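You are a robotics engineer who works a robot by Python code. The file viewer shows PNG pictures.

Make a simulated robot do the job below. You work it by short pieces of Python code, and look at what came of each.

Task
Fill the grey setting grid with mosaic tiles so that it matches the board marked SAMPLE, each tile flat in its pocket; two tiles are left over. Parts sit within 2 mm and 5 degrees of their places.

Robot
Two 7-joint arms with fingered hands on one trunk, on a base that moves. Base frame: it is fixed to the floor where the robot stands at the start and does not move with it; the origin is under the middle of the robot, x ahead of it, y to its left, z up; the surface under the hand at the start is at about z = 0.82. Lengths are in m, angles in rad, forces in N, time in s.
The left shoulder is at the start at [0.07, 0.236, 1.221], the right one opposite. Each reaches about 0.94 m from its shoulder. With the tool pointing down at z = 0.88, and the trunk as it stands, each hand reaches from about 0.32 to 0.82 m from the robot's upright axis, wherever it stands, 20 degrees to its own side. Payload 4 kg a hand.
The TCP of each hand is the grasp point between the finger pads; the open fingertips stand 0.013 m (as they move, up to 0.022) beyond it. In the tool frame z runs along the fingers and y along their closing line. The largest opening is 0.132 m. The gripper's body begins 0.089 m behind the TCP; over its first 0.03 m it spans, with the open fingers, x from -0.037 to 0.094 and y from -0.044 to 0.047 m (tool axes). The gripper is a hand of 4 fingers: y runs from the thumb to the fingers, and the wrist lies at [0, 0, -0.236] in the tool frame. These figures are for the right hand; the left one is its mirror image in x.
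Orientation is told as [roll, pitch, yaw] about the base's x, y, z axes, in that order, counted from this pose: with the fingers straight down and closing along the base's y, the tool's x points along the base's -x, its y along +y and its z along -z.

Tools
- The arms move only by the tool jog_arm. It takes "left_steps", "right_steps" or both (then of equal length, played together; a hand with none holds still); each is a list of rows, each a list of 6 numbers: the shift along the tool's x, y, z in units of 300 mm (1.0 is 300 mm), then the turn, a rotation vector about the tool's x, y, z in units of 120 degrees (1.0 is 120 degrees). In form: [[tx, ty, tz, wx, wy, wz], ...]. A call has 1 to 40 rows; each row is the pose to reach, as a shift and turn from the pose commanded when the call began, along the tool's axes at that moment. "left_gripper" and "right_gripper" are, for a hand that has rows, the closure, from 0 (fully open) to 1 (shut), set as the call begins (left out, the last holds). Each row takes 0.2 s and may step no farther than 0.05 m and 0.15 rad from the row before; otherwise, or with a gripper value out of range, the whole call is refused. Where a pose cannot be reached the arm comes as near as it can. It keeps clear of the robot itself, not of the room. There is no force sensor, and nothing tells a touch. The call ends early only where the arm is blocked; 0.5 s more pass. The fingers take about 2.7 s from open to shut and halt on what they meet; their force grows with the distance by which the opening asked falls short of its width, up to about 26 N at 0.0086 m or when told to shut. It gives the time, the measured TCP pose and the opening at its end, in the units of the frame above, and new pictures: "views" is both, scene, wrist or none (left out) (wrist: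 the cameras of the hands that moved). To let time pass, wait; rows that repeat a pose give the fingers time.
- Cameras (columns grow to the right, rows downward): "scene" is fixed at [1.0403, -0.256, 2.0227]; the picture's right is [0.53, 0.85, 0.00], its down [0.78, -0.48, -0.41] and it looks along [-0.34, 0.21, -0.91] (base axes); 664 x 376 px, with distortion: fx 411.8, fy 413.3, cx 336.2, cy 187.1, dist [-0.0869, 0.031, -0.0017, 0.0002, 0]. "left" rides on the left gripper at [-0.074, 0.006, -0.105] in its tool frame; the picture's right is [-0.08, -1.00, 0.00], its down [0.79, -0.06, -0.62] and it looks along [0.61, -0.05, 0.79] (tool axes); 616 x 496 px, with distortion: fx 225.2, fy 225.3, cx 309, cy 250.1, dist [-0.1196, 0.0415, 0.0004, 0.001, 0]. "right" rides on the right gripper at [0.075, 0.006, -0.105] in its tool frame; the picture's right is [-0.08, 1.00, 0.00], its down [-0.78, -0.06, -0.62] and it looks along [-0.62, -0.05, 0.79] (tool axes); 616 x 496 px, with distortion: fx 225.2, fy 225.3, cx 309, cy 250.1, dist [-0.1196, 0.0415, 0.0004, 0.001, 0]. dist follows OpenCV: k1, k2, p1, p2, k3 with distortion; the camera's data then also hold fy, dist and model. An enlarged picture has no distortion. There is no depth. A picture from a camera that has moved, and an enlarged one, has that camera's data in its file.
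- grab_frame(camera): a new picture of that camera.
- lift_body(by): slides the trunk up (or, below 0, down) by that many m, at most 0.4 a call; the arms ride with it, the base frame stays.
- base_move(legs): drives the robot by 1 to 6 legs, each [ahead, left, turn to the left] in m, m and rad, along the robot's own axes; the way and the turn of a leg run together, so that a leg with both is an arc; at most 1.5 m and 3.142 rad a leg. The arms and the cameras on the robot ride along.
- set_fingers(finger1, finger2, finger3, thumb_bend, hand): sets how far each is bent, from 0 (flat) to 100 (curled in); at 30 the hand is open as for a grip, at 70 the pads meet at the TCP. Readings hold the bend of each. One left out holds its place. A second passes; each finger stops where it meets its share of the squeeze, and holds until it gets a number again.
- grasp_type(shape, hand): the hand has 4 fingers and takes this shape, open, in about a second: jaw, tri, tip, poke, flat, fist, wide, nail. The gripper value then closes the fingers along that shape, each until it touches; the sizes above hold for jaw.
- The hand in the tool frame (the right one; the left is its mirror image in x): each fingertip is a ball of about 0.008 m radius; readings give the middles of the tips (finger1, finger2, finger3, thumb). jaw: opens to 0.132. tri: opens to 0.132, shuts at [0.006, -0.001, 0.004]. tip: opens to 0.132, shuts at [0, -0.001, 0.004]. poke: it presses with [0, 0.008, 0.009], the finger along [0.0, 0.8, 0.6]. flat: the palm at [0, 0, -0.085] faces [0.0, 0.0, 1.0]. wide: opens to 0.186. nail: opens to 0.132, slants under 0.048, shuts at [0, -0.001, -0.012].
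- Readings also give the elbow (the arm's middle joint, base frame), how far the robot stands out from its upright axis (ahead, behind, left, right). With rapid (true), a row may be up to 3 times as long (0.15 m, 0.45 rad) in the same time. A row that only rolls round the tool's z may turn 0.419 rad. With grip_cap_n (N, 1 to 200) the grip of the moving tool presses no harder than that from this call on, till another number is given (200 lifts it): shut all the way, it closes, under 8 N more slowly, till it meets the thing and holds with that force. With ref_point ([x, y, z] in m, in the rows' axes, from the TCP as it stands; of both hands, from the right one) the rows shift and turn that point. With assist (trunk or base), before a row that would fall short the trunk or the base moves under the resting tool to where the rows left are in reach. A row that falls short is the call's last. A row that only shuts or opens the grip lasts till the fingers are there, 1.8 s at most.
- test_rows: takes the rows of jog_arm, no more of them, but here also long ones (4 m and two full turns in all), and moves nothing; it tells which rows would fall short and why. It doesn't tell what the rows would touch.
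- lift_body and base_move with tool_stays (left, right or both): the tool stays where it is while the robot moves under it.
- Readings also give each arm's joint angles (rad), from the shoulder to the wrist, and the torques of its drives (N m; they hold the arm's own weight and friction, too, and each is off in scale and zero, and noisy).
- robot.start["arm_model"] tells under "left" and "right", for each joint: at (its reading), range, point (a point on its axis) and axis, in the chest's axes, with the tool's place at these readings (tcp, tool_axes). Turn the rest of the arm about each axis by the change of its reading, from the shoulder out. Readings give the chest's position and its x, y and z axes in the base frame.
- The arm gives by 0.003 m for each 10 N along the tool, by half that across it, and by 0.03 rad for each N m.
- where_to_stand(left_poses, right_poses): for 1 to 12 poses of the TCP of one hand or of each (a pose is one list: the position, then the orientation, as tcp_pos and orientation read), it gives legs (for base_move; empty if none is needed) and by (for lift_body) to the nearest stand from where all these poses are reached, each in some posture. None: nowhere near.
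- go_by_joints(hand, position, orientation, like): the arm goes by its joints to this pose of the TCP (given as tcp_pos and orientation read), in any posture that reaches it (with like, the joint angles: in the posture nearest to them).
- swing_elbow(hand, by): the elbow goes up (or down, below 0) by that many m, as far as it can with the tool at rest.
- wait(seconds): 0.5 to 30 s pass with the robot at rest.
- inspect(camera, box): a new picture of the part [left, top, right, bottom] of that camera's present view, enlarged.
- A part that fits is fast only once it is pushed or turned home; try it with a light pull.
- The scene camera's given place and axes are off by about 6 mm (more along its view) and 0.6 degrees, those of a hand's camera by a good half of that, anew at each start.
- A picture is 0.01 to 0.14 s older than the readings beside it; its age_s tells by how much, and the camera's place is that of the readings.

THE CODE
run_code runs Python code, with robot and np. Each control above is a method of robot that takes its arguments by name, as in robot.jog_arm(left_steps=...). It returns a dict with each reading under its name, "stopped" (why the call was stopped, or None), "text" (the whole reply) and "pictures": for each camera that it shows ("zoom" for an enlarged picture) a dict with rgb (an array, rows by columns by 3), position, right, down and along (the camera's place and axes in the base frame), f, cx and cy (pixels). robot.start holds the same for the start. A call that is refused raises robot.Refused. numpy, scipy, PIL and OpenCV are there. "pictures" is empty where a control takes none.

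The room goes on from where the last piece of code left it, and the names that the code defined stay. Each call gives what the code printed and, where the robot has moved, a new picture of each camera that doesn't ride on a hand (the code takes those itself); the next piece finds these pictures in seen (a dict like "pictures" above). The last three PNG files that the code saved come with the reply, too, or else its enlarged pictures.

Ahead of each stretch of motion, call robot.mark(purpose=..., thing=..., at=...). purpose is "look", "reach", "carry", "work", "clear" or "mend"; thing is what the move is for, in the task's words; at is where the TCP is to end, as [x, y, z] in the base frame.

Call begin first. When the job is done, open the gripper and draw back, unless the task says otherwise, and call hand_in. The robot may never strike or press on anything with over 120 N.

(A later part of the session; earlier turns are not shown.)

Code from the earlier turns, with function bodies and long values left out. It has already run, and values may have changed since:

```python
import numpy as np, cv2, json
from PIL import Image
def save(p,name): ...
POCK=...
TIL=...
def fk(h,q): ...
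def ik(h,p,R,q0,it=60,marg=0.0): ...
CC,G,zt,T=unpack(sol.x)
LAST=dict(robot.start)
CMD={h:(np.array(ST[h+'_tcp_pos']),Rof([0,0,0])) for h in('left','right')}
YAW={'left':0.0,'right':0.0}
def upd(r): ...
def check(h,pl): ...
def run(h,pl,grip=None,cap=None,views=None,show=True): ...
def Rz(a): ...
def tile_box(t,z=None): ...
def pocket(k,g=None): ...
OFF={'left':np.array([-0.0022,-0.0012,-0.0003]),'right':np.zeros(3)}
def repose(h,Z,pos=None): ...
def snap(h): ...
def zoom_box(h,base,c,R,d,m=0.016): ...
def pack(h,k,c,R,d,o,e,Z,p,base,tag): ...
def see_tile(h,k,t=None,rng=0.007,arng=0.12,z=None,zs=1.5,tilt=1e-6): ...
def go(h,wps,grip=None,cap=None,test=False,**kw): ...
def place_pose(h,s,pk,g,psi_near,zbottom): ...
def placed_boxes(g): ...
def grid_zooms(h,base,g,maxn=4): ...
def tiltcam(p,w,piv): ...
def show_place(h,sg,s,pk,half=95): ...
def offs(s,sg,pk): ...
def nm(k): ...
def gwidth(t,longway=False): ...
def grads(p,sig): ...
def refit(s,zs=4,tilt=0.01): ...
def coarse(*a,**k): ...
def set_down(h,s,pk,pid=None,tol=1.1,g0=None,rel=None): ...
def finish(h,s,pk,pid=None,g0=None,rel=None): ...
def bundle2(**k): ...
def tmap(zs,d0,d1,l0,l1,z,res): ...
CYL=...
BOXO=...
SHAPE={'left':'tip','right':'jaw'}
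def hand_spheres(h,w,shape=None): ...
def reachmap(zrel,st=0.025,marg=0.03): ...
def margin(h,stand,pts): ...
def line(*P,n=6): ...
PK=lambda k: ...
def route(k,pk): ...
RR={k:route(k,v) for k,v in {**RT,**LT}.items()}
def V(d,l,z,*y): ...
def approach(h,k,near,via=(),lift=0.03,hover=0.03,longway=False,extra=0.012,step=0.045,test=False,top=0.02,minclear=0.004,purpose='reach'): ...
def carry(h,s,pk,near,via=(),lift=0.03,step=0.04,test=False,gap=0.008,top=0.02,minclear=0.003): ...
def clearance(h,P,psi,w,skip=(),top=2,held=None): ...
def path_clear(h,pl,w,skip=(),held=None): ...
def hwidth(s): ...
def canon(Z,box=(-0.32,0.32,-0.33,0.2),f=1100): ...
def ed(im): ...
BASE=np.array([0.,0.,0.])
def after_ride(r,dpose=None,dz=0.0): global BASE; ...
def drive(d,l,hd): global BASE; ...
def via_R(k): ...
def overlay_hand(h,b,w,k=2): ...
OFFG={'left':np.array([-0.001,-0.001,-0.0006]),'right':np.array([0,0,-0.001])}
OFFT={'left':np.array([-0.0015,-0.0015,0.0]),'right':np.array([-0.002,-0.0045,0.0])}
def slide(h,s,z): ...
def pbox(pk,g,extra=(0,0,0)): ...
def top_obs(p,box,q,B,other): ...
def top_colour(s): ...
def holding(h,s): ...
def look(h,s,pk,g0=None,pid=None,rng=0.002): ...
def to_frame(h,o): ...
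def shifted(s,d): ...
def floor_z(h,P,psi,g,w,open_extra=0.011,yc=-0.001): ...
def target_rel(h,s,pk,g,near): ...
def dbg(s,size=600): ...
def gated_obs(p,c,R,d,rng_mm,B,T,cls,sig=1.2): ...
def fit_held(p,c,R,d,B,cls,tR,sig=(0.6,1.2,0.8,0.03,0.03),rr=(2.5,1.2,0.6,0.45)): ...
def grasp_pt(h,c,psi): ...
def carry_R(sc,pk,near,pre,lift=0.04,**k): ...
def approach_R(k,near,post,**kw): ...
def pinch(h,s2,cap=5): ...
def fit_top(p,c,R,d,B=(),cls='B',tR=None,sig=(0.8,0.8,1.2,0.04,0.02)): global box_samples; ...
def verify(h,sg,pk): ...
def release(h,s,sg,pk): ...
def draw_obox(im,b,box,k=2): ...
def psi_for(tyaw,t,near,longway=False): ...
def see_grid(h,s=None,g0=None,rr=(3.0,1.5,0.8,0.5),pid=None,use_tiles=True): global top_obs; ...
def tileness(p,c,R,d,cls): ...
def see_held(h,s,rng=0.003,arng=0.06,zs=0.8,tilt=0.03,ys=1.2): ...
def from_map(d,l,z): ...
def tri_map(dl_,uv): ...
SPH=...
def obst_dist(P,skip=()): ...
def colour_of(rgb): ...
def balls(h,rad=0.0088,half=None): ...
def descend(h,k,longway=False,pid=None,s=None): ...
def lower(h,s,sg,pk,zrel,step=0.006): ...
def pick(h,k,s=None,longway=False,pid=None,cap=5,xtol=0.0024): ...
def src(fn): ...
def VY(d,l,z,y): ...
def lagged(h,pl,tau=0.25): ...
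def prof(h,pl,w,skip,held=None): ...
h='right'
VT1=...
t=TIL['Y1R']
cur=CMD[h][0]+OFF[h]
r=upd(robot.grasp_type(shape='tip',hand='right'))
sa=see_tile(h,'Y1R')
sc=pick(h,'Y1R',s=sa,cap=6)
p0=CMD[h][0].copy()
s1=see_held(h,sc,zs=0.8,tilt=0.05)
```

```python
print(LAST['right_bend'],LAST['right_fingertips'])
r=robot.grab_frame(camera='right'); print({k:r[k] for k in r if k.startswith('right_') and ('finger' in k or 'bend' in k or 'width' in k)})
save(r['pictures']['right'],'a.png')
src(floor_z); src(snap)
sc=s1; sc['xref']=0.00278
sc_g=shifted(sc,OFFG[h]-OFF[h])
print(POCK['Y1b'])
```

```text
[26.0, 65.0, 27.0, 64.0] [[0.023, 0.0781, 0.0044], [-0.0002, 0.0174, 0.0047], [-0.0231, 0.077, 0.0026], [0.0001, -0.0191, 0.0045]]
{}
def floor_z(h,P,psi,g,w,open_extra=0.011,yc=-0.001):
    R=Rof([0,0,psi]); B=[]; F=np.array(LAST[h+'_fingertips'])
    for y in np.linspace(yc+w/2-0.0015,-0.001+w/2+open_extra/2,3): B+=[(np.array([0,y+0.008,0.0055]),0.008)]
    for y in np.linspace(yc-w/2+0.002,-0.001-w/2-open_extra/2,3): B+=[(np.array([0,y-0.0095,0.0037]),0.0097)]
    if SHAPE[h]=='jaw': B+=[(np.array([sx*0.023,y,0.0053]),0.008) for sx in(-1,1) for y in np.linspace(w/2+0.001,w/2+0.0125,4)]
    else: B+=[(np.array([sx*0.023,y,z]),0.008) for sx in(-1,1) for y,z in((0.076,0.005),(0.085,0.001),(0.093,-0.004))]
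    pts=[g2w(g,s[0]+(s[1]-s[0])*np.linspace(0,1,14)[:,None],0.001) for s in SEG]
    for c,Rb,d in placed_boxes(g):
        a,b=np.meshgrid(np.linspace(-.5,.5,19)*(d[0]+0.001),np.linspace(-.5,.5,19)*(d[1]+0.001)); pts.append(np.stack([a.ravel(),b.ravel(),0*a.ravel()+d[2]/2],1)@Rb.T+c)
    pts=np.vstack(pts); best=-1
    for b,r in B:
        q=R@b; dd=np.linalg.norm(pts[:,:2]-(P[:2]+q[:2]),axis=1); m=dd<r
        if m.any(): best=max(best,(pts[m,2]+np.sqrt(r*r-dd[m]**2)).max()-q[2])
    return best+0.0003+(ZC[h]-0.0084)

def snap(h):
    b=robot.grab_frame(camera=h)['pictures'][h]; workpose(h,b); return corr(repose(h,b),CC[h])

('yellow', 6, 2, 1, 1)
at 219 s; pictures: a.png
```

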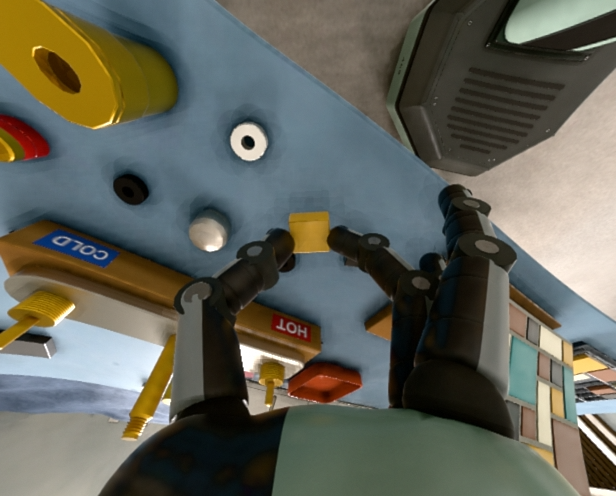

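```python
_hs=hand_spheres
def hand_spheres(h,w,shape=None):
    S=_hs(h,w,shape)
    if (shape or SHAPE[h])=='tip':
        S=np.vstack([S]+[[sx,y,z,r_] for sx in(-0.023,0.023) for y,z,r_ in((0.077,0.005,0.008),(0.085,0.001,0.008),(0.08,-0.015,0.012))])
    return S
sc=shifted(sc,to_frame(h,OFFG[h]))
pl=carry(h,sc,'Y1b',1.32,via=VT1[::-1],lift=0,test=True)
print(sorted(prof(h,lagged(h,pl),0.023,('Y1R','gridtop','gridplate'),held=sc))[:4],len(pl))
```

```text
carry Y1R psi 1.32 release 5.5 mm over the shoulder; clearance 19 mm to gridtop at row 24/26 every row is in reach
[(20, 'postM'), (20, 'postM'), (20, 'sample'), (21, 'postM')] 27
at 219 s; pictures: scene
```

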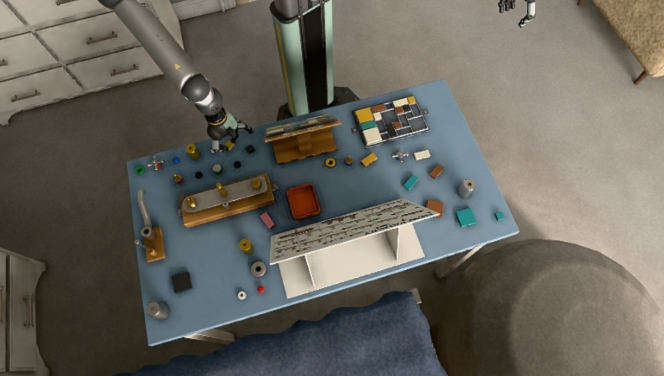

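```python
VB=[V(0.40,-0.175,0.96,0.38),V(0.545,-0.175,0.967,0.25),V(0.575,-0.06,0.955,0.2),V(0.58,0.19,0.93,0.0),V(0.52,0.31,0.905,-0.15)]
pl=carry(h,sc,'Y1b',-0.25,via=VB,lift=0,test=True)
print(sorted(prof(h,lagged(h,pl),0.023,('Y1R','gridtop','gridplate'),held=sc))[:4],len(pl))
```

```text
carry Y1R psi -0.25 release -0.4 mm over the shoulder; clearance 17 mm to gridtop at row 23/25 every row is in reach
[(20, 'postM'), (20, 'postM'), (20, 'sample'), (21, 'postM')] 26
at 219 s; pictures: scene
```

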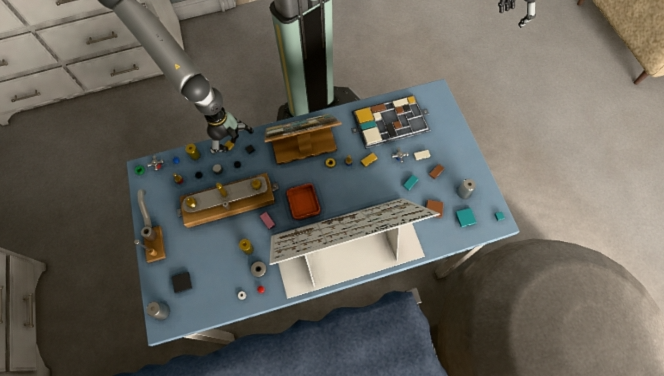

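```python
carry(h,sc,'Y1b',-0.25,via=VB,lift=0)
sd,sg,v,worst=look(h,sc,'Y1b',rng=0.003)
print(v,worst,sg['g']-G,sg['e'],sg['n'])
Image.fromarray(np.hstack([show_place(h,sg,sd,'Y1b',110),dbg(sd,500)])).save('a.png')
```

```text
carry Y1R psi -0.25 release -0.4 mm over the shoulder; clearance 17 mm to gridtop at row 23/25 every row is in reach
right t 225.0 rows 26 pos [0.4982 0.3541 0.8557] err mm [-2.3 -4.4 -1.1] rot err [0.0022 0.0005 0.0029] w 0.0187 q [ 1.45  0.13 -1.9   1.6  -1.23 -0.13  1.86] stopped None
Y1R held [0.498  0.3568 0.8461] yaw -1.813 tilt [ 0.009 -0.035] n 103/140 e 0.08 in tool mm [2.6 0.7 9.7]
   side points (13, 12)
   depth by size/by x: used 9.5 (x says 9.3) colour [245 191 105]
grid [ 0.483   0.2936 -0.2477  0.027   0.8311] vs G mm [1.8 2.6 0.5] dyaw 0.0003 tilt [ 0.0024 -0.0007] n walls 122 tiles 201 e 0.046
tile off pocket: d -1.11 l -2.65 mm, yaw 0.31 deg, underside above wall shoulder 10.4 mm
[-1.10715064 -2.65209776 15.31257931] 2.696419546727516 [0.00176281 0.00262865 0.00032682 0.         0.00050032] 0.04601275981125616 323
at 225 s; pictures: scene, a.png
```

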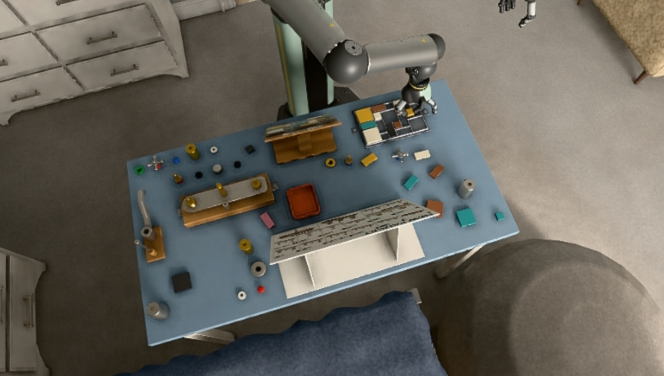

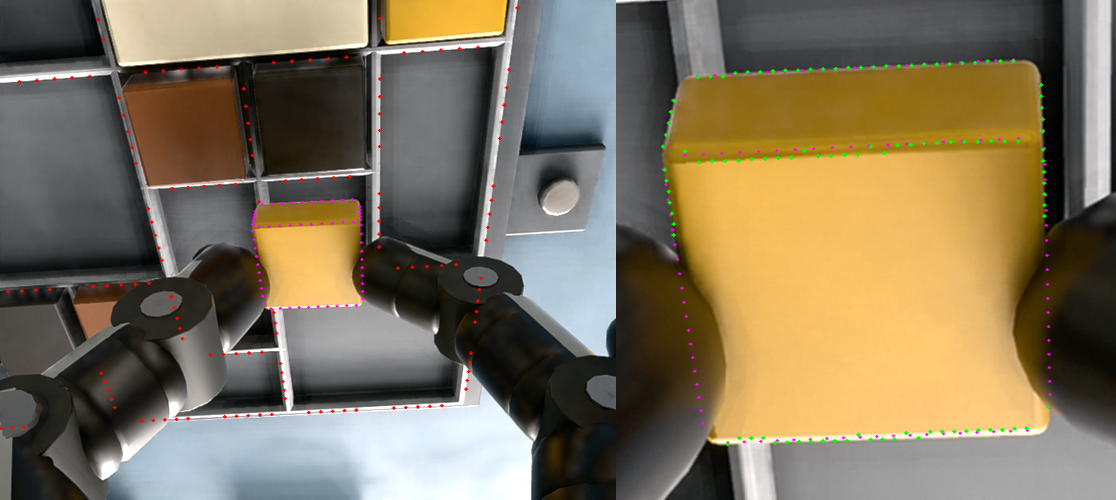

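```python
ok,sf,sg,q=finish(h,sd,'Y1b',g0=sg['g'],rel=0.0002)
print(ok)
if q is not None: Image.fromarray(q['im']).save('b.png')
```

```text
Y1R held [0.498  0.3569 0.8463] yaw -1.8029 tilt [ 0.007 -0.046] n 104/140 e 0.09 in tool mm [2.6 0.8 9.5]
   side points (13, 13)
   depth by size/by x: used 9.4 (x says 9.3) colour [223 174  94]
grid [ 0.483   0.2936 -0.248   0.027   0.8311] vs G mm [1.8 2.6 0.5] dyaw 0.0001 tilt [ 0.0027 -0.0004] n walls 123 tiles 207 e 0.044
tile off pocket: d -1.15 l -2.56 mm, yaw 0.91 deg, underside above wall shoulder 10.4 mm
right t 225.9 rows 4 pos [0.4994 0.3564 0.8457] err mm [-2.5 -4.  -0.9] rot err [ 0.0001  0.0041 -0.0033] w 0.0187 q [ 1.43  0.12 -1.91  1.57 -1.22 -0.14  1.86] stopped None
Y1R held [0.4993 0.3589 0.8361] yaw -1.8189 tilt [ 0.006 -0.05 ] n 102/140 e 0.11 in tool mm [2.7 0.9 9.5]
   side points (13, 13)
   depth by size/by x: used 9.4 (x says 9.4) colour [236 185 100]
grid [ 0.4827  0.2938 -0.2484  0.027   0.83  ] vs G mm [ 1.5  2.8 -0.5] dyaw -0.0004 tilt [ 0.0003 -0.0005] n walls 114 tiles 195 e 0.045
tile off pocket: d 0.01 l -0.43 mm, yaw 0.02 deg, underside above wall shoulder 1.2 mm
right t 227.6 rows 1 pos [0.4991 0.3559 0.8456] err mm [-2.8 -4.5 -1. ] rot err [ 0.0001  0.0041 -0.0033] w 0.0338 q [ 1.43  0.12 -1.91  1.57 -1.22 -0.14  1.86] stopped None
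Y1b in Y1b [0.4992 0.3583 0.8313] yaw -0.246 tilt [-0.008  0.021] n 104/104 e 0.03 in tool mm [ 2.7  0.3 14.3]
tile off pocket: d 0.07 l -1.03 mm, yaw 0.14 deg, underside above wall shoulder -3.7 mm
   if flat on the floor: d 0.50 l -1.06 colour Y
True
at 228 s; pictures: scene, a.png, b.png
```

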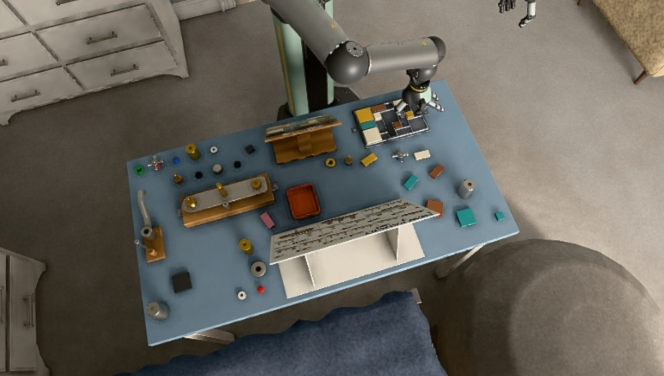

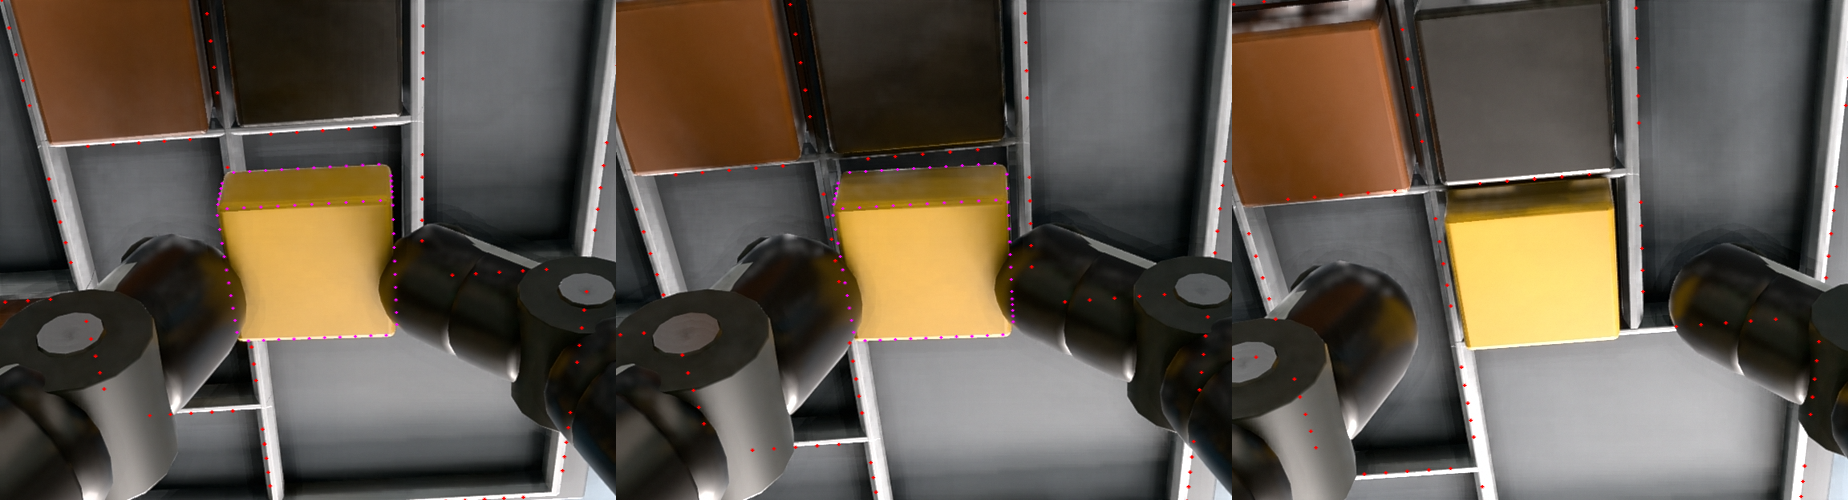

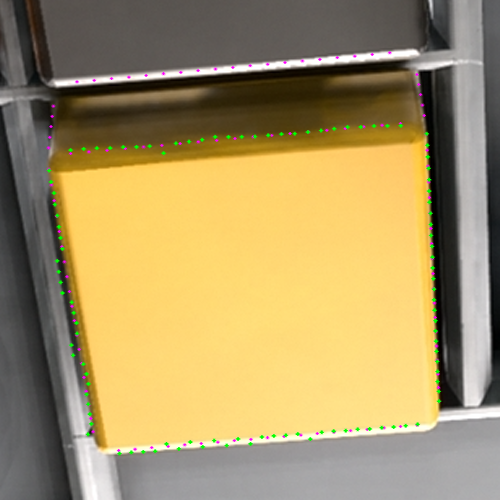

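```python
for near in (0.15,1.7,-1.42):
    psi=psi_for(TIL['D1N'][2],TIL['D1N'],near); P=grasp_pt(h,tile_box(TIL['D1N'])[0],psi)
    print(round(psi,2),clearance(h,P,psi,0.035,skip=('D1N',),top=4))
o0=OFF[h].copy(); to_frame(h,np.array([-0.0015,-0.003,0.]))
for via in ([V(0.52,0.31,0.905,-0.1),V(0.58,0.19,0.93,0.1),V(0.575,-0.06,0.955,0.3),V(0.545,-0.165,0.967,0.55),V(0.40,-0.15,0.96,1.4)],
            [V(0.52,0.31,0.905,-0.1),V(0.585,0.19,0.93,0.2),V(0.59,-0.05,0.955,0.7),V(0.55,-0.145,0.967,1.0),V(0.41,-0.135,0.96,1.55)],
            [V(0.52,0.31,0.905,0.1),V(0.59,0.19,0.93,0.5),V(0.595,-0.04,0.955,1.1),V(0.55,-0.12,0.965,1.4),V(0.42,-0.115,0.955,1.7)],
            ):
    pl=approach(h,'D1N',1.7,via=via,lift=0.03,step=0.048,test=True)
    print(prof(h,pl,0.035,('D1N',)))
    print(sorted(prof(h,lagged(h,pl),0.035,('D1N','gridtop','gridplate')))[:4],len(pl))
to_frame(h,o0)
```

```text
0.13 [(-0.013666666666666667, 'sample'), (-0.008, 'sbase'), (0.017441103867583026, 'br1'), (0.0532678569901799, 'scap2')]
1.7 [(0.017603049543812296, 'sample'), (0.04233485525297881, 'br1'), (0.05039860595292425, 'wr2'), (0.050897320951534875, 'sbase')]
-1.44 [(0.0020112095445158976, 'faucet'), (0.0034686588877310374, 'sample'), (0.009796545860264714, 'sbase'), (0.010011209544515905, 'fplate')]
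approach D1N psi 1.7 clearance 18 mm to gridtop at row 1/27 every row is in reach
[(8, 'gridtop'), (24, 'gridtop'), (34, 'gridtop'), (41, 'gridtop'), (40, 'crossL'), (38, 'crossL'), (46, 'crossL'), (34, 'sample'), (50, 'sample'), (55, 'bvalve'), (54, 'sample'), (49, 'sample'), (45, 'sample'), (40, 'sample'), (30, 'sample'), (29, 'sample'), (42, 'postM'), (31, 'postM'), (23, 'postM'), (24, 'postM'), (34, 'postM'), (52, 'postM'), (72, 'postM'), (78, 'sample'), (43, 'sample'), (22, 'sample'), (21, 'sample')]
[(21, 'sample'), (21, 'sample'), (22, 'postM'), (22, 'sample')] 27
approach D1N psi 1.7 clearance 18 mm to gridtop at row 1/24 every row is in reach
[(8, 'gridtop'), (24, 'gridtop'), (35, 'gridtop'), (41, 'gridtop'), (39, 'crossL'), (38, 'crossL'), (46, 'crossL'), (35, 'sample'), (56, 'sample'), (54, 'sample'), (47, 'sample'), (40, 'sample'), (35, 'sample'), (30, 'sample'), (26, 'sample'), (36, 'sample'), (43, 'postM'), (38, 'postM'), (44, 'postM'), (66, 'postM'), (65, 'sample'), (38, 'sample'), (22, 'sample'), (21, 'sample')]
[(18, 'sample'), (22, 'sample'), (22, 'sample'), (22, 'sample')] 24
approach D1N psi 1.7 clearance 17 mm to sample at row 15/23 every row is in reach
[(8, 'gridtop'), (24, 'gridtop'), (34, 'gridtop'), (41, 'gridtop'), (42, 'crossL'), (39, 'crossL'), (41, 'sample'), (36, 'sample'), (52, 'bvalve'), (42, 'sample'), (36, 'sample'), (31, 'sample'), (27, 'sample'), (26, 'sample'), (22, 'sample'), (39, 'sample'), (54, 'postM'), (49, 'postL'), (54, 'postL'), (46, 'sample'), (30, 'sample'), (21, 'sample'), (21, 'sample')]
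[(16, 'sample'), (20, 'sample'), (22, 'sample'), (22, 'sample')] 23
at 228 s; pictures: scene
```

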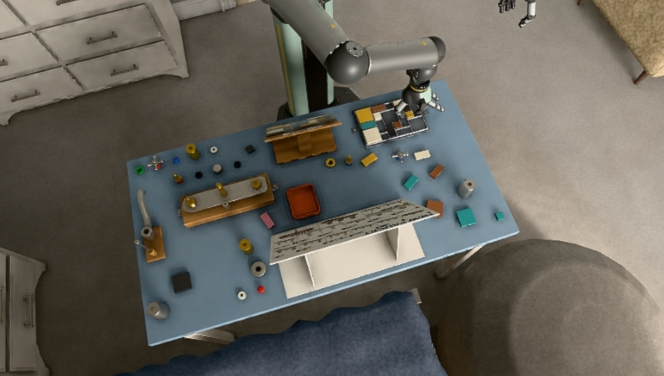

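```python
to_frame(h,np.array([-0.0015,-0.003,0.]))
VT2=[V(0.52,0.31,0.905,-0.1),V(0.585,0.19,0.93,0.2),V(0.59,-0.05,0.955,0.7),V(0.55,-0.15,0.967,1.0),V(0.41,-0.135,0.96,1.55)]
approach(h,'D1N',1.7,via=VT2,lift=0.03,step=0.048)
sa=see_tile(h,'D1N'); Image.fromarray(np.hstack([cv2.resize(sa['im'],(500,500)),dbg(sa,500)])).save('a.png')
```

```text
approach D1N psi 1.7 clearance 18 mm to gridtop at row 1/24 every row is in reach
right t 233.8 rows 24 pos [ 0.3302 -0.1707  0.8644] err mm [-1.5 -5.7  1.8] rot err [-0.0042  0.0015  0.0002] w 0.0339 q [ 1.07  1.86 -1.78  2.24 -0.92 -0.29 -1.29] stopped None
D1N lying [ 0.3297 -0.1641  0.8232] yaw -1.4404 tilt [-0. -0.] n 103/105 e 0.05 in tool mm [-4.   0.  39.3]
at 234 s; pictures: scene, a.png
```

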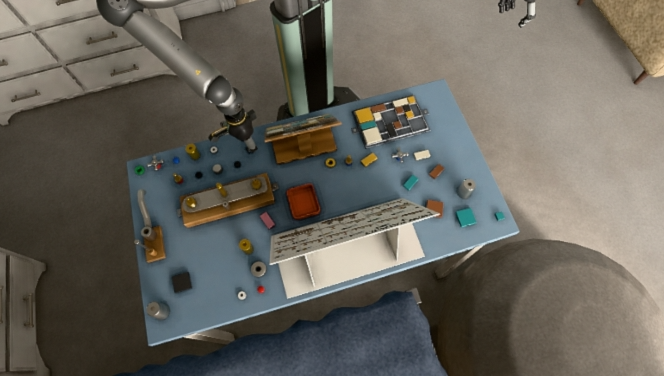

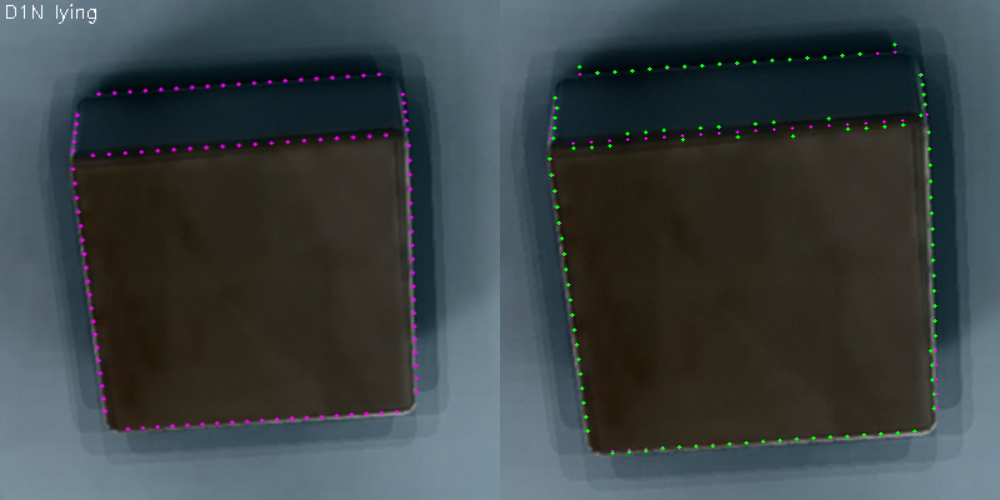

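```python
sc=pick(h,'D1N',s=sa,cap=6)
print(sc['loc'],LAST['right_width'])
```

```text
right t 235.3 rows 5 pos [ 0.3295 -0.164   0.8329] err mm [-0.5 -2.5  1.7] rot err [-0.0047 -0.0026 -0.002 ] w 0.0354 q [ 1.03  1.79 -1.85  2.19 -0.81 -0.34 -1.3 ] stopped None
D1N lying [ 0.3298 -0.1663  0.8222] yaw -1.4377 tilt [-0.  0.] n 102/105 e 0.05 in tool mm [ 2. -1.  9.]
   TCP height by the readings 0.8333
right t 236.8 rows 5 pos [ 0.3315 -0.1636  0.8338] err mm [ 1.5 -2.1  2.6] rot err [-0.0037 -0.0106 -0.0019] w 0.0251 q [ 1.03  1.79 -1.85  2.2  -0.8  -0.34 -1.31] stopped None
[[0.0233, 0.0845, 0.0014], [-0.0005, 0.0164, 0.0042], [-0.0221, 0.0843, 0.0013], [0.0008, -0.0207, 0.0032]] [20.0, 66.0, 21.0, 62.0]
right t 237.3 rows 1 pos [ 0.3315 -0.1636  0.834 ] err mm [ 1.5 -2.1  2.8] rot err [-0.0037 -0.0106 -0.0019] w 0.0233 q [ 1.03  1.79 -1.85  2.2  -0.8  -0.34 -1.31] stopped None
[[0.0232, 0.0781, 0.0038], [-0.0005, 0.0164, 0.0042], [-0.0228, 0.0782, 0.003], [0.0008, -0.0207, 0.0032]] [26.0, 66.0, 26.0, 62.0]
D1N held [ 0.3297 -0.1668  0.8223] yaw -1.4687 tilt [-0.016  0.01 ] n 57/140 e 0.04 in tool mm [ 2.4 -0.8  8.9]
   side points (10, 9)
[ 0.00239725 -0.00077758  0.00938793] 0.0233
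at 237 s; pictures: scene, b.png
```

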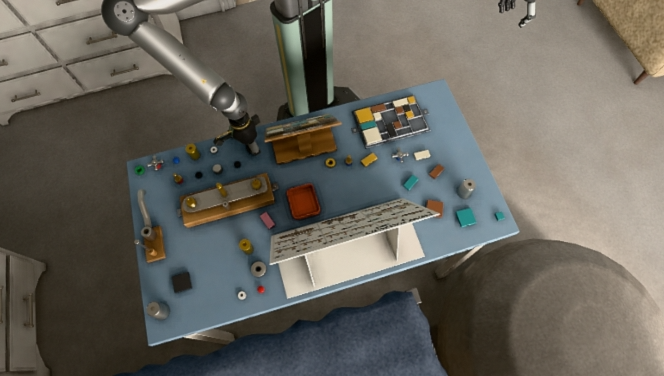

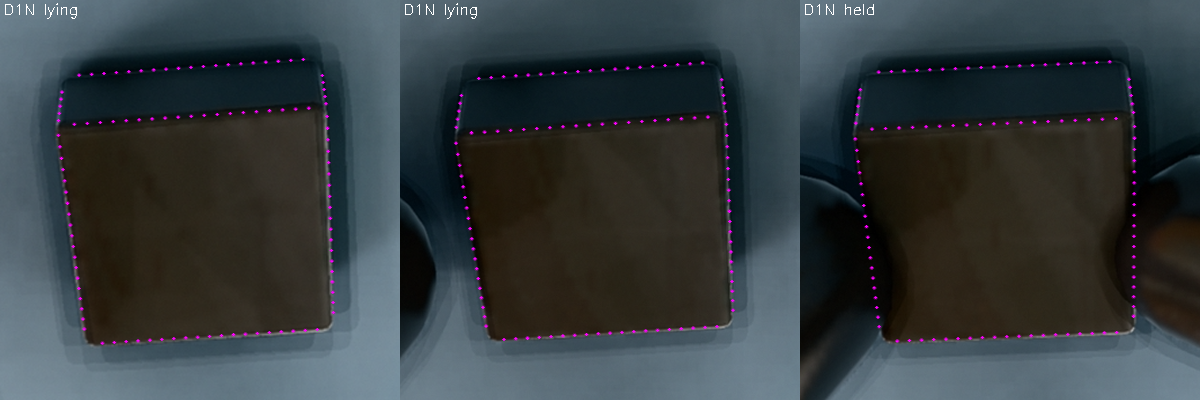

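```python
def lift_slow(h,sc,pk,zs=(0.003,0.008,0.016,0.024,0.032)):
    robot.mark(purpose='carry',thing=nm(sc['k']),at=[float(a) for a in pocket(pk,G)[:2]]+[0.845])
    p0=CMD[h][0].copy()
    run(h,[(p0+[0,0,z],YAW[h]) for z in zs])
    print(holding(h,sc),LAST[h+'_fingertips'])
    s1=see_held(h,sc,zs=0.8,tilt=0.05); s1['xref']=sc['xref']; print(s1['loc'],sc['loc'])
    Image.fromarray(np.hstack([sc['im'],s1['im']])).save('a.png')
    return s1
s1=lift_slow(h,sc,'D1a')
```

```text
right t 238.7 rows 5 pos [ 0.3266 -0.1657  0.8648] err mm [-3.4 -4.2  1.6] rot err [-0.0031  0.0006  0.    ] w 0.0224 q [ 1.12  1.86 -1.83  2.25 -0.93 -0.31 -1.28] stopped None
True [[0.0232, 0.0781, 0.0038], [-0.0005, 0.0164, 0.0042], [-0.0228, 0.0782, 0.003], [-0.0006, -0.0199, 0.0034]]
D1N held [ 0.329  -0.1666  0.8538] yaw -1.4607 tilt [-0.004  0.008] n 92/140 e 0.03 in tool mm [ 2.2 -0.2  9.3]
   side points (12, 9)
[ 0.00219378 -0.00020875  0.00934758] [ 0.00239725 -0.00077758  0.00938793]
at 239 s; pictures: scene, a.png
```

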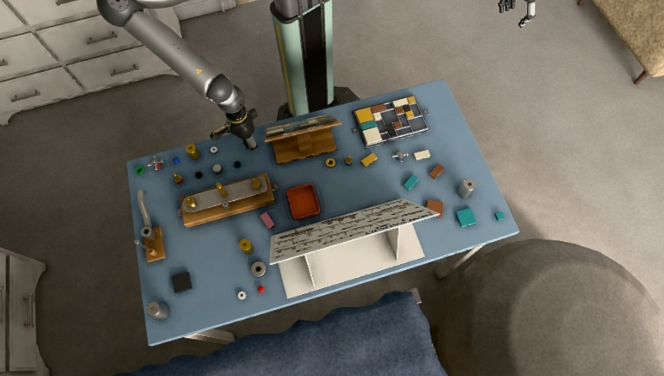

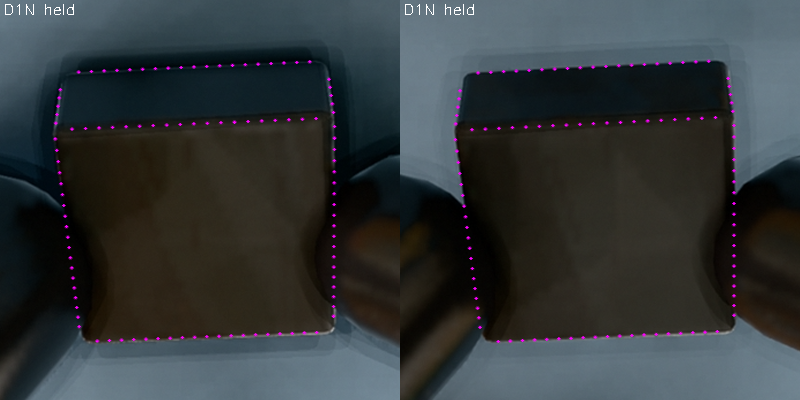

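```python
sc=shifted(s1,to_frame(h,OFFG[h]))
VB2=[V(0.41,-0.135,0.96,1.55),V(0.55,-0.15,0.967,1.1),V(0.595,-0.05,0.955,1.0),V(0.595,0.21,0.93,1.0),V(0.53,0.35,0.905,1.15),V(0.42,0.40,0.89,1.32)]
pl=carry(h,sc,'D1a',1.32,via=VB2,lift=0,test=True)
print(prof(h,pl,0.023,('D1N',),held=sc))
print(sorted(prof(h,lagged(h,pl),0.023,('D1N','gridtop','gridplate'),held=sc))[:4],len(pl))
```

```text
carry D1N psi 1.34 release -0.5 mm over the shoulder; clearance 17 mm to gridtop at row 24/26 every row is in reach
[(31, 'sample'), (52, 'sample'), (73, 'sample'), (67, 'postM'), (40, 'postM'), (28, 'postM'), (36, 'postM'), (37, 'sample'), (27, 'sample'), (27, 'sample'), (27, 'sample'), (28, 'sample'), (29, 'sample'), (31, 'sample'), (32, 'sample'), (34, 'sample'), (36, 'sample'), (50, 'sample'), (60, 'crossL'), (41, 'crossL'), (36, 'crossL'), (34, 'crossL'), (42, 'gridtop'), (36, 'gridtop'), (29, 'gridtop'), (17, 'gridtop'), (5, 'gridtop')]
[(19, 'sample'), (21, 'sample'), (23, 'sample'), (23, 'sample')] 27
at 239 s; pictures: scene
```

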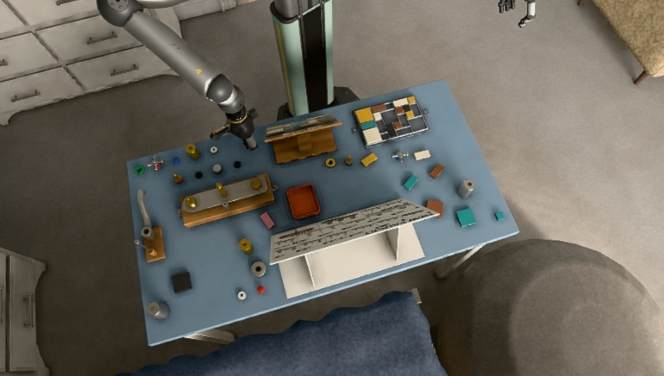

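```python
carry(h,sc,'D1a',1.32,via=VB2,lift=0)
sd,sg,v,worst=look(h,sc,'D1a',rng=0.003)
print(v,worst,sg['g']-G,sg['e'],sg['n'])
Image.fromarray(np.hstack([show_place(h,sg,sd,'D1a',110),dbg(sd,500)])).save('a.png')
```

```text
carry D1N psi 1.34 release -0.5 mm over the shoulder; clearance 17 mm to gridtop at row 24/26 every row is in reach
right t 244.8 rows 27 pos [0.4309 0.3198 0.8552] err mm [-1.8 -2.8 -1.7] rot err [-0.0054  0.0033 -0.0038] w 0.0193 q [ 1.48  0.18 -1.99  1.88 -1.18 -0.21  0.49] stopped None
D1N held [0.4316 0.3169 0.8462] yaw -1.8446 tilt [-0.001  0.017] n 102/140 e 0.05 in tool mm [2.7 0.3 9.7]
   side points (12, 14)
   depth by size/by x: used 10.0 (x says 10.2) colour [43 39 31]
grid [ 0.4801  0.2921 -0.2488  0.027   0.831 ] vs G mm [-1.2  1.1  0.5] dyaw -0.0008 tilt [-0.0018 -0.0006] n walls 111 tiles 250 e 0.07
tile off pocket: d 0.96 l -1.15 mm, yaw -1.43 deg, underside above wall shoulder 9.9 mm
[ 0.96163551 -1.14586688 14.83137403] 1.3473198252048597 [-0.00120956  0.00108662 -0.00080189  0.          0.00045155] 0.0701389736812325 361
at 245 s; pictures: scene, a.png
```

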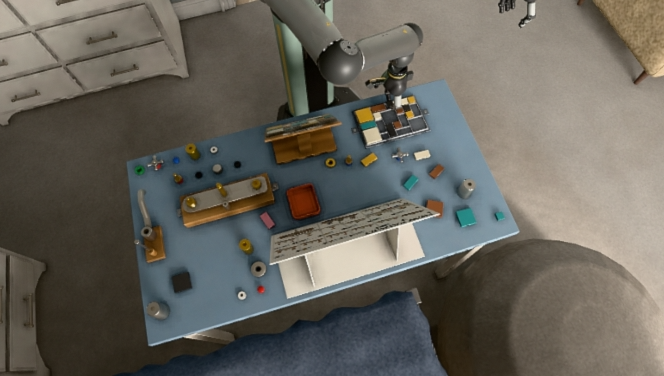

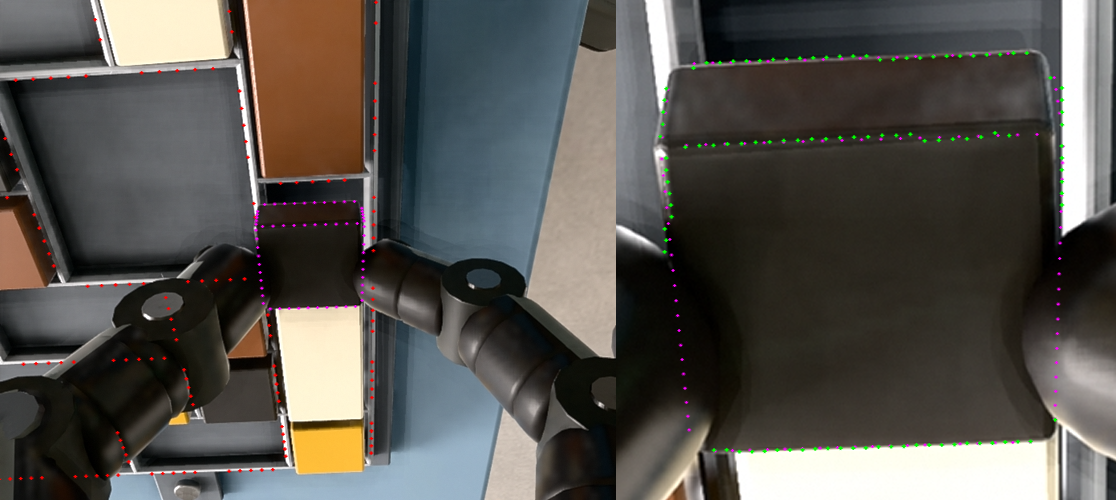

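```python
ok,sf,sg,q=finish(h,sd,'D1a',g0=sg['g'],rel=0.0)
print(ok)
if q is not None: Image.fromarray(q['im']).save('b.png')
```

```text
D1N held [0.4317 0.317  0.8461] yaw -1.851 tilt [-0.009  0.012] n 105/140 e 0.05 in tool mm [2.6 0.2 9.8]
   side points (14, 14)
   depth by size/by x: used 10.1 (x says 10.2) colour [40 35 28]
grid [ 0.4799  0.2922 -0.2509  0.027   0.8311] vs G mm [-1.4  1.2  0.6] dyaw -0.0029 tilt [ 0.0001 -0.0005] n walls 109 tiles 241 e 0.074
tile off pocket: d 1.19 l -1.27 mm, yaw -1.68 deg, underside above wall shoulder 9.7 mm
right t 246.3 rows 4 pos [0.4319 0.3205 0.8473] err mm [-0.1 -3.4  0.2] rot err [-0.0002 -0.001  -0.0011] w 0.0193 q [ 1.47  0.17 -2.    1.86 -1.17 -0.22  0.44] stopped None
D1N held [0.4312 0.3178 0.837 ] yaw -1.8098 tilt [-0.022  0.016] n 100/140 e 0.03 in tool mm [ 3.2 -0.   9.1]
   side points (13, 12)
   depth by size/by x: used 9.9 (x says 10.3) colour [38 36 27]
grid [ 0.4797  0.2921 -0.2482  0.027   0.8298] vs G mm [-1.5  1.1 -0.7] dyaw -0.0002 tilt [-0.0016 -0.0002] n walls 113 tiles 241 e 0.08
tile off pocket: d 0.75 l 0.02 mm, yaw 0.53 deg, underside above wall shoulder 1.4 mm
right t 248.0 rows 1 pos [0.432  0.3205 0.8473] err mm [-0.  -3.4  0.2] rot err [-0.0002 -0.001  -0.0011] w 0.0341 q [ 1.47  0.17 -2.    1.86 -1.17 -0.22  0.44] stopped None
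D1a in D1a [0.4304 0.319  0.8301] yaw -0.2522 tilt [-0.006 -0.003] n 103/104 e 0.07 in tool mm [ 2.1  1.  16. ]
tile off pocket: d -0.32 l 0.47 mm, yaw -0.23 deg, underside above wall shoulder -4.7 mm
   if flat on the floor: d -0.33 l 0.27 colour D
True
at 248 s; pictures: scene, a.png, b.png
```

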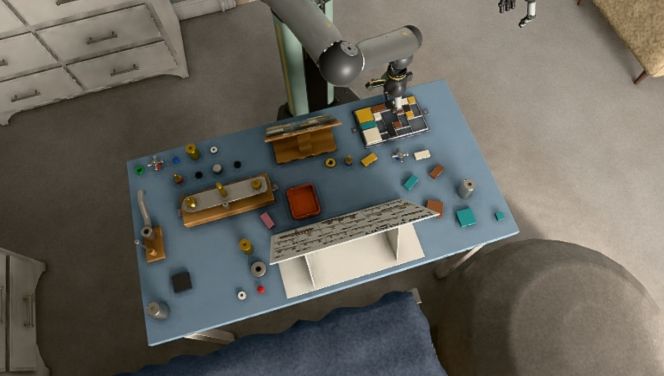

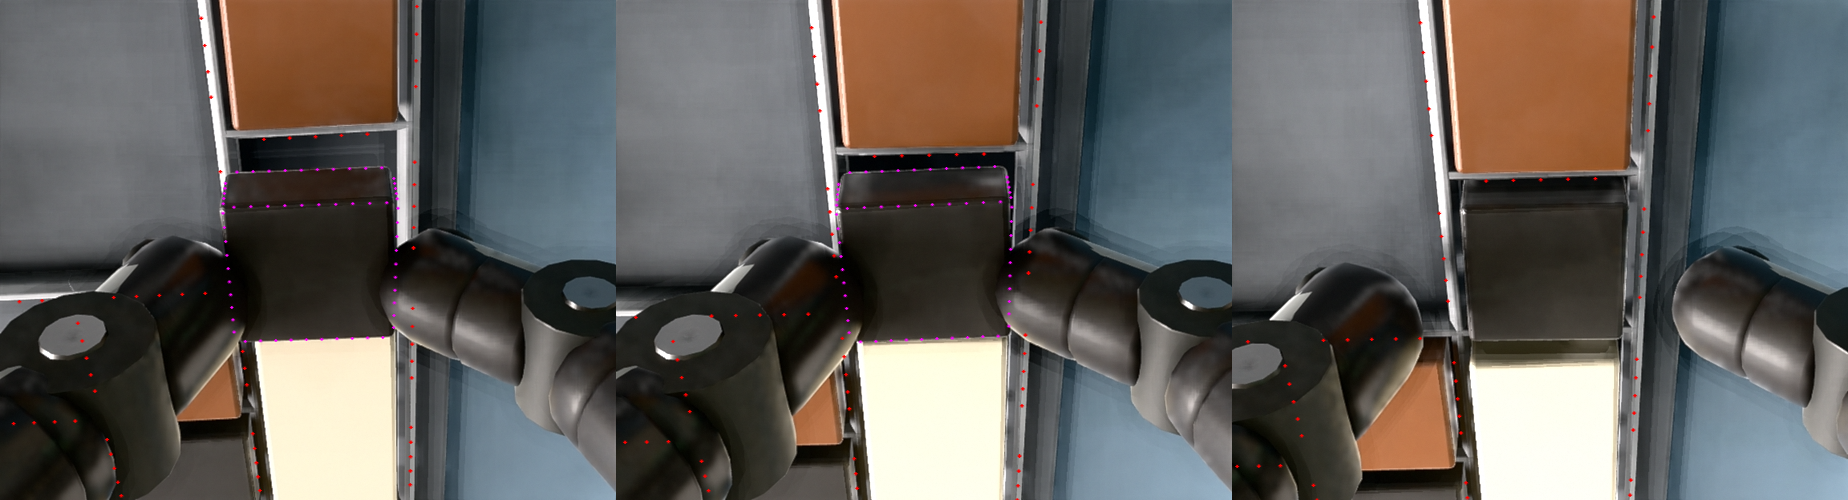

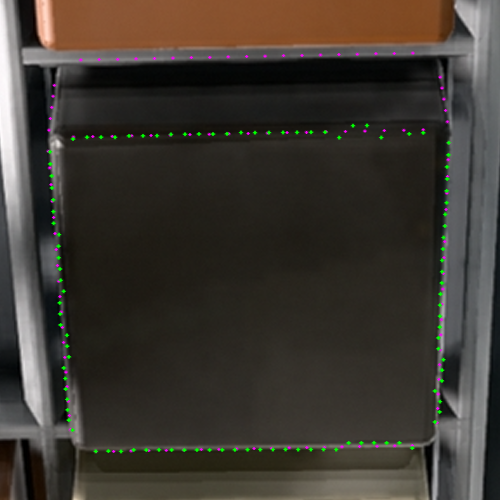

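```python
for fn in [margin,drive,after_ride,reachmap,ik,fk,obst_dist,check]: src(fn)
print(RR); print(BASE)
print({k:LAST[k] for k in LAST if k not in('text','pictures')})
print(CYL); print(BOXO); print(SPH)
```

```text
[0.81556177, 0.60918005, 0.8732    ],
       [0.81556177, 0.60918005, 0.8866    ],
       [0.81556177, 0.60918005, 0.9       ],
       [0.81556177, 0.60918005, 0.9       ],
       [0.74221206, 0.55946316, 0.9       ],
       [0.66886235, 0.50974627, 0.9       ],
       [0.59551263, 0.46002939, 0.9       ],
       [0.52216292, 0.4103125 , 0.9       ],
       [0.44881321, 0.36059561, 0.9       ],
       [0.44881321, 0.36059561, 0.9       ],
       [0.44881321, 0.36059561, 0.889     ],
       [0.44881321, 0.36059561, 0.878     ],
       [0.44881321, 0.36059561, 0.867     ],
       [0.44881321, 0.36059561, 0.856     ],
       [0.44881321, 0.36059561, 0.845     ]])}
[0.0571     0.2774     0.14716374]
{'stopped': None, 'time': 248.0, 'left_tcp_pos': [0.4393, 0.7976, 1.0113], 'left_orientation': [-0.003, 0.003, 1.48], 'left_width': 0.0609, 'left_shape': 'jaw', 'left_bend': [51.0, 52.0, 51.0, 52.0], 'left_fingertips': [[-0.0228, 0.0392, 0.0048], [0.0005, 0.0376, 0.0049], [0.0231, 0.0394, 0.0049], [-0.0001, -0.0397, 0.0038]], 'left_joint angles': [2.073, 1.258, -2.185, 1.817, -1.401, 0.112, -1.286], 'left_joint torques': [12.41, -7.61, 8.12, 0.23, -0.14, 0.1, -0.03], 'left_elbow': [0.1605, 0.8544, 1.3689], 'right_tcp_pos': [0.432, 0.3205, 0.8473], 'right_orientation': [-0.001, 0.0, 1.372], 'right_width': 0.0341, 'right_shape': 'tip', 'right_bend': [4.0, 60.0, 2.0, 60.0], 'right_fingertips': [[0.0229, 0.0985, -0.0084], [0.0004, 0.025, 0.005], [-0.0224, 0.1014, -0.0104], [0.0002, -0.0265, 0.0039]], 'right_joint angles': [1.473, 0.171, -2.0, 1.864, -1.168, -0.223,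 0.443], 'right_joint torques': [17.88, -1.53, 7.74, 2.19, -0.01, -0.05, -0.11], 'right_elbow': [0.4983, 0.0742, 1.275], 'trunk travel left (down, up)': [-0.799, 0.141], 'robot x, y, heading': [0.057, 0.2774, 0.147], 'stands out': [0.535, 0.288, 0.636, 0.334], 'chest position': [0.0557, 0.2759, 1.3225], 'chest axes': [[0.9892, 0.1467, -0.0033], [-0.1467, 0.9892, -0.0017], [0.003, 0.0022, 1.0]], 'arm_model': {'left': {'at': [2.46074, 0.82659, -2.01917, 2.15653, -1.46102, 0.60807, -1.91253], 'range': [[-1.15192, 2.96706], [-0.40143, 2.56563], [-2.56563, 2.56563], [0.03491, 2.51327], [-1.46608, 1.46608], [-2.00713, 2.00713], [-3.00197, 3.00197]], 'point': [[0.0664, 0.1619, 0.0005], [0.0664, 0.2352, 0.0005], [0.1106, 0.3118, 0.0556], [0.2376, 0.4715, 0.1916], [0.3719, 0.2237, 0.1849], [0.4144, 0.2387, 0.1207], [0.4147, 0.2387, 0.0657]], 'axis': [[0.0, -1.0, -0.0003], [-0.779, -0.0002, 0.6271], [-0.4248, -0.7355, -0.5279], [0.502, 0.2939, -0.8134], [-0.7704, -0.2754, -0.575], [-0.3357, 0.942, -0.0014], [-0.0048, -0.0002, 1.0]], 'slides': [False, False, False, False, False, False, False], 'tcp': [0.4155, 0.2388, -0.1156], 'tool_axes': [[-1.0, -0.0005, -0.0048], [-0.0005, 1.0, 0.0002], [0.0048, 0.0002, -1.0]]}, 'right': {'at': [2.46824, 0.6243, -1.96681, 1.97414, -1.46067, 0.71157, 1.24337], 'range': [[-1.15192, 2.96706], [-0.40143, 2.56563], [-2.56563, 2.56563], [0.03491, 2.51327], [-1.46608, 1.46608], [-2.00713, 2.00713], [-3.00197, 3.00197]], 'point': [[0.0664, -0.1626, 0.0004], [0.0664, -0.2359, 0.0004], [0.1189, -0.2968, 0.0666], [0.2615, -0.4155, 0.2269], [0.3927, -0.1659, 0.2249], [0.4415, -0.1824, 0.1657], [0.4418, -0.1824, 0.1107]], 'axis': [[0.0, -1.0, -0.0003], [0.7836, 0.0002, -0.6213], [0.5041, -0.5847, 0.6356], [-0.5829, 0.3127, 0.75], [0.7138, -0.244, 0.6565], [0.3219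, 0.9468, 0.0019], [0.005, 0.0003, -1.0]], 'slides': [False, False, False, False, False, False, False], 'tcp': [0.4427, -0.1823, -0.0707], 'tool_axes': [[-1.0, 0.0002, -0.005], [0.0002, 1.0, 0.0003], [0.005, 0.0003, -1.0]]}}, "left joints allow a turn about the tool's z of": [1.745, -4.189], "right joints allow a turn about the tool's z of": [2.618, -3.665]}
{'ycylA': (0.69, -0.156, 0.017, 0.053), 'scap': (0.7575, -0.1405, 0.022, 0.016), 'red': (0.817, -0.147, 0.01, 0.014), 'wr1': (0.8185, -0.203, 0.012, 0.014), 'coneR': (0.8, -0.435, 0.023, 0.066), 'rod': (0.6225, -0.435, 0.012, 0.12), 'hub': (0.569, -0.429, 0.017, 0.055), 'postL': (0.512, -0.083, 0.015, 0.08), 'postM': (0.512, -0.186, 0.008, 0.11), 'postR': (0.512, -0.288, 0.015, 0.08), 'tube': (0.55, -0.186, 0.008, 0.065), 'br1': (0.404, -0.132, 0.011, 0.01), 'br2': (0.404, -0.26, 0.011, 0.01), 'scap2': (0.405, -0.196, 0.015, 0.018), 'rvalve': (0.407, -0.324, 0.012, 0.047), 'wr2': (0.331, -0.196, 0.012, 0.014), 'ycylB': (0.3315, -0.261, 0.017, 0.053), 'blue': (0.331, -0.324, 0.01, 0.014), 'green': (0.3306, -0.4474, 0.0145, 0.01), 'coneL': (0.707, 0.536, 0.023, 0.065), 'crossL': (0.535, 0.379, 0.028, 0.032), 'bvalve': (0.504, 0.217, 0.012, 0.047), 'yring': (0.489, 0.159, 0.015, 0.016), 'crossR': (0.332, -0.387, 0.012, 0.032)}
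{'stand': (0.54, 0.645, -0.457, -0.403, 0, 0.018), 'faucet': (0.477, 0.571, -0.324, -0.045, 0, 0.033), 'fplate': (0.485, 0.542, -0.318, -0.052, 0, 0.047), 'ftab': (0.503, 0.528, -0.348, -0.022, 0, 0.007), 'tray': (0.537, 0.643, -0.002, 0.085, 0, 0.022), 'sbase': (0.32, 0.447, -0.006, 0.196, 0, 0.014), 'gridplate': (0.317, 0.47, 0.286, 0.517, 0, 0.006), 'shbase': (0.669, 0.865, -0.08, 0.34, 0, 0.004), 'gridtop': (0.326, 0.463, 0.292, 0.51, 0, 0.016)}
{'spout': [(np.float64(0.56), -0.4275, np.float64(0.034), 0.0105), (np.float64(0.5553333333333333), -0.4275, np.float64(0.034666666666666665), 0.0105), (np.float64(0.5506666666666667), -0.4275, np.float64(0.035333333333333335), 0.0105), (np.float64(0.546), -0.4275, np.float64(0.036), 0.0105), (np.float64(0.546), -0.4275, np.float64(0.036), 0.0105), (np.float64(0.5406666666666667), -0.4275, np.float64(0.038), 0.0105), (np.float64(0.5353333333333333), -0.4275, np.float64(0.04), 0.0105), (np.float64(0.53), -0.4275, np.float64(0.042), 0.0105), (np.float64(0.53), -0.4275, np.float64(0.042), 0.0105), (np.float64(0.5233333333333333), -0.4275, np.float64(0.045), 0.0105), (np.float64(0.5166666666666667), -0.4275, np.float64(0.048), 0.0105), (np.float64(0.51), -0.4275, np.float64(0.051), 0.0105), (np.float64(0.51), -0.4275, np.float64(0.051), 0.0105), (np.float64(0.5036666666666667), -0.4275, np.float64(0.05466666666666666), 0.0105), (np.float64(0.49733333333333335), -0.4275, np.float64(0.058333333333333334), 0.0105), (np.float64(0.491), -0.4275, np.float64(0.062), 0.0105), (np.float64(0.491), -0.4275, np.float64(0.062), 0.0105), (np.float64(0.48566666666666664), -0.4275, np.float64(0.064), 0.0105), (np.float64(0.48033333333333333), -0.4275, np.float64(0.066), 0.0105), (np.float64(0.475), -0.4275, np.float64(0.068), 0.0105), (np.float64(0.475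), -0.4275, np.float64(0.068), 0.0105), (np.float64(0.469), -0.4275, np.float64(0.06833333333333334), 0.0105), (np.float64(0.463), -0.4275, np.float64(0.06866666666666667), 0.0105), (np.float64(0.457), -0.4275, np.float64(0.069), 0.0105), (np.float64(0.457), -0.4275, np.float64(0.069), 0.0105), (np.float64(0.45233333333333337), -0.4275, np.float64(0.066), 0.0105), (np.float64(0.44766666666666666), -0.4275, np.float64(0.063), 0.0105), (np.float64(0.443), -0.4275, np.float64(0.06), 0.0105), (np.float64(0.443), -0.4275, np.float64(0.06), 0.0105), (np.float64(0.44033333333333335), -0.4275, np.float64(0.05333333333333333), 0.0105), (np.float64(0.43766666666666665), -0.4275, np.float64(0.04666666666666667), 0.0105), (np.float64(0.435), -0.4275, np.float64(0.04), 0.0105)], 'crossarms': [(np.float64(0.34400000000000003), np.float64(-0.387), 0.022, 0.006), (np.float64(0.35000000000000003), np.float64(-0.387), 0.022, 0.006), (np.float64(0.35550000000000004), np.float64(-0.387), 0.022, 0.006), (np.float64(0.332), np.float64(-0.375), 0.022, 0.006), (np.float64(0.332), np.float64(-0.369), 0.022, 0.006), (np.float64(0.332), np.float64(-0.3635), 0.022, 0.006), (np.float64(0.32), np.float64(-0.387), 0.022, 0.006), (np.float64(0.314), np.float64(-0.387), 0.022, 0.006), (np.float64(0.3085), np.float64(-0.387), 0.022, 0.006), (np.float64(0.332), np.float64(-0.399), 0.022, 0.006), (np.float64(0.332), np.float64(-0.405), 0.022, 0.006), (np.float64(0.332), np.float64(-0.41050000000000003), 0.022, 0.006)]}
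at 248 s; pictures: none, as the robot has not moved
```

```python
b=snap('left'); save(b,'a.png')
print(b['position'],b['along'])
b2=snap('right'); save(b2,'b.png')
```

```text
[0.44265552 0.87400583 1.1172886 ] [-0.00798441 -0.61315296 -0.78992386]
at 248 s; pictures: a.png, b.png
```

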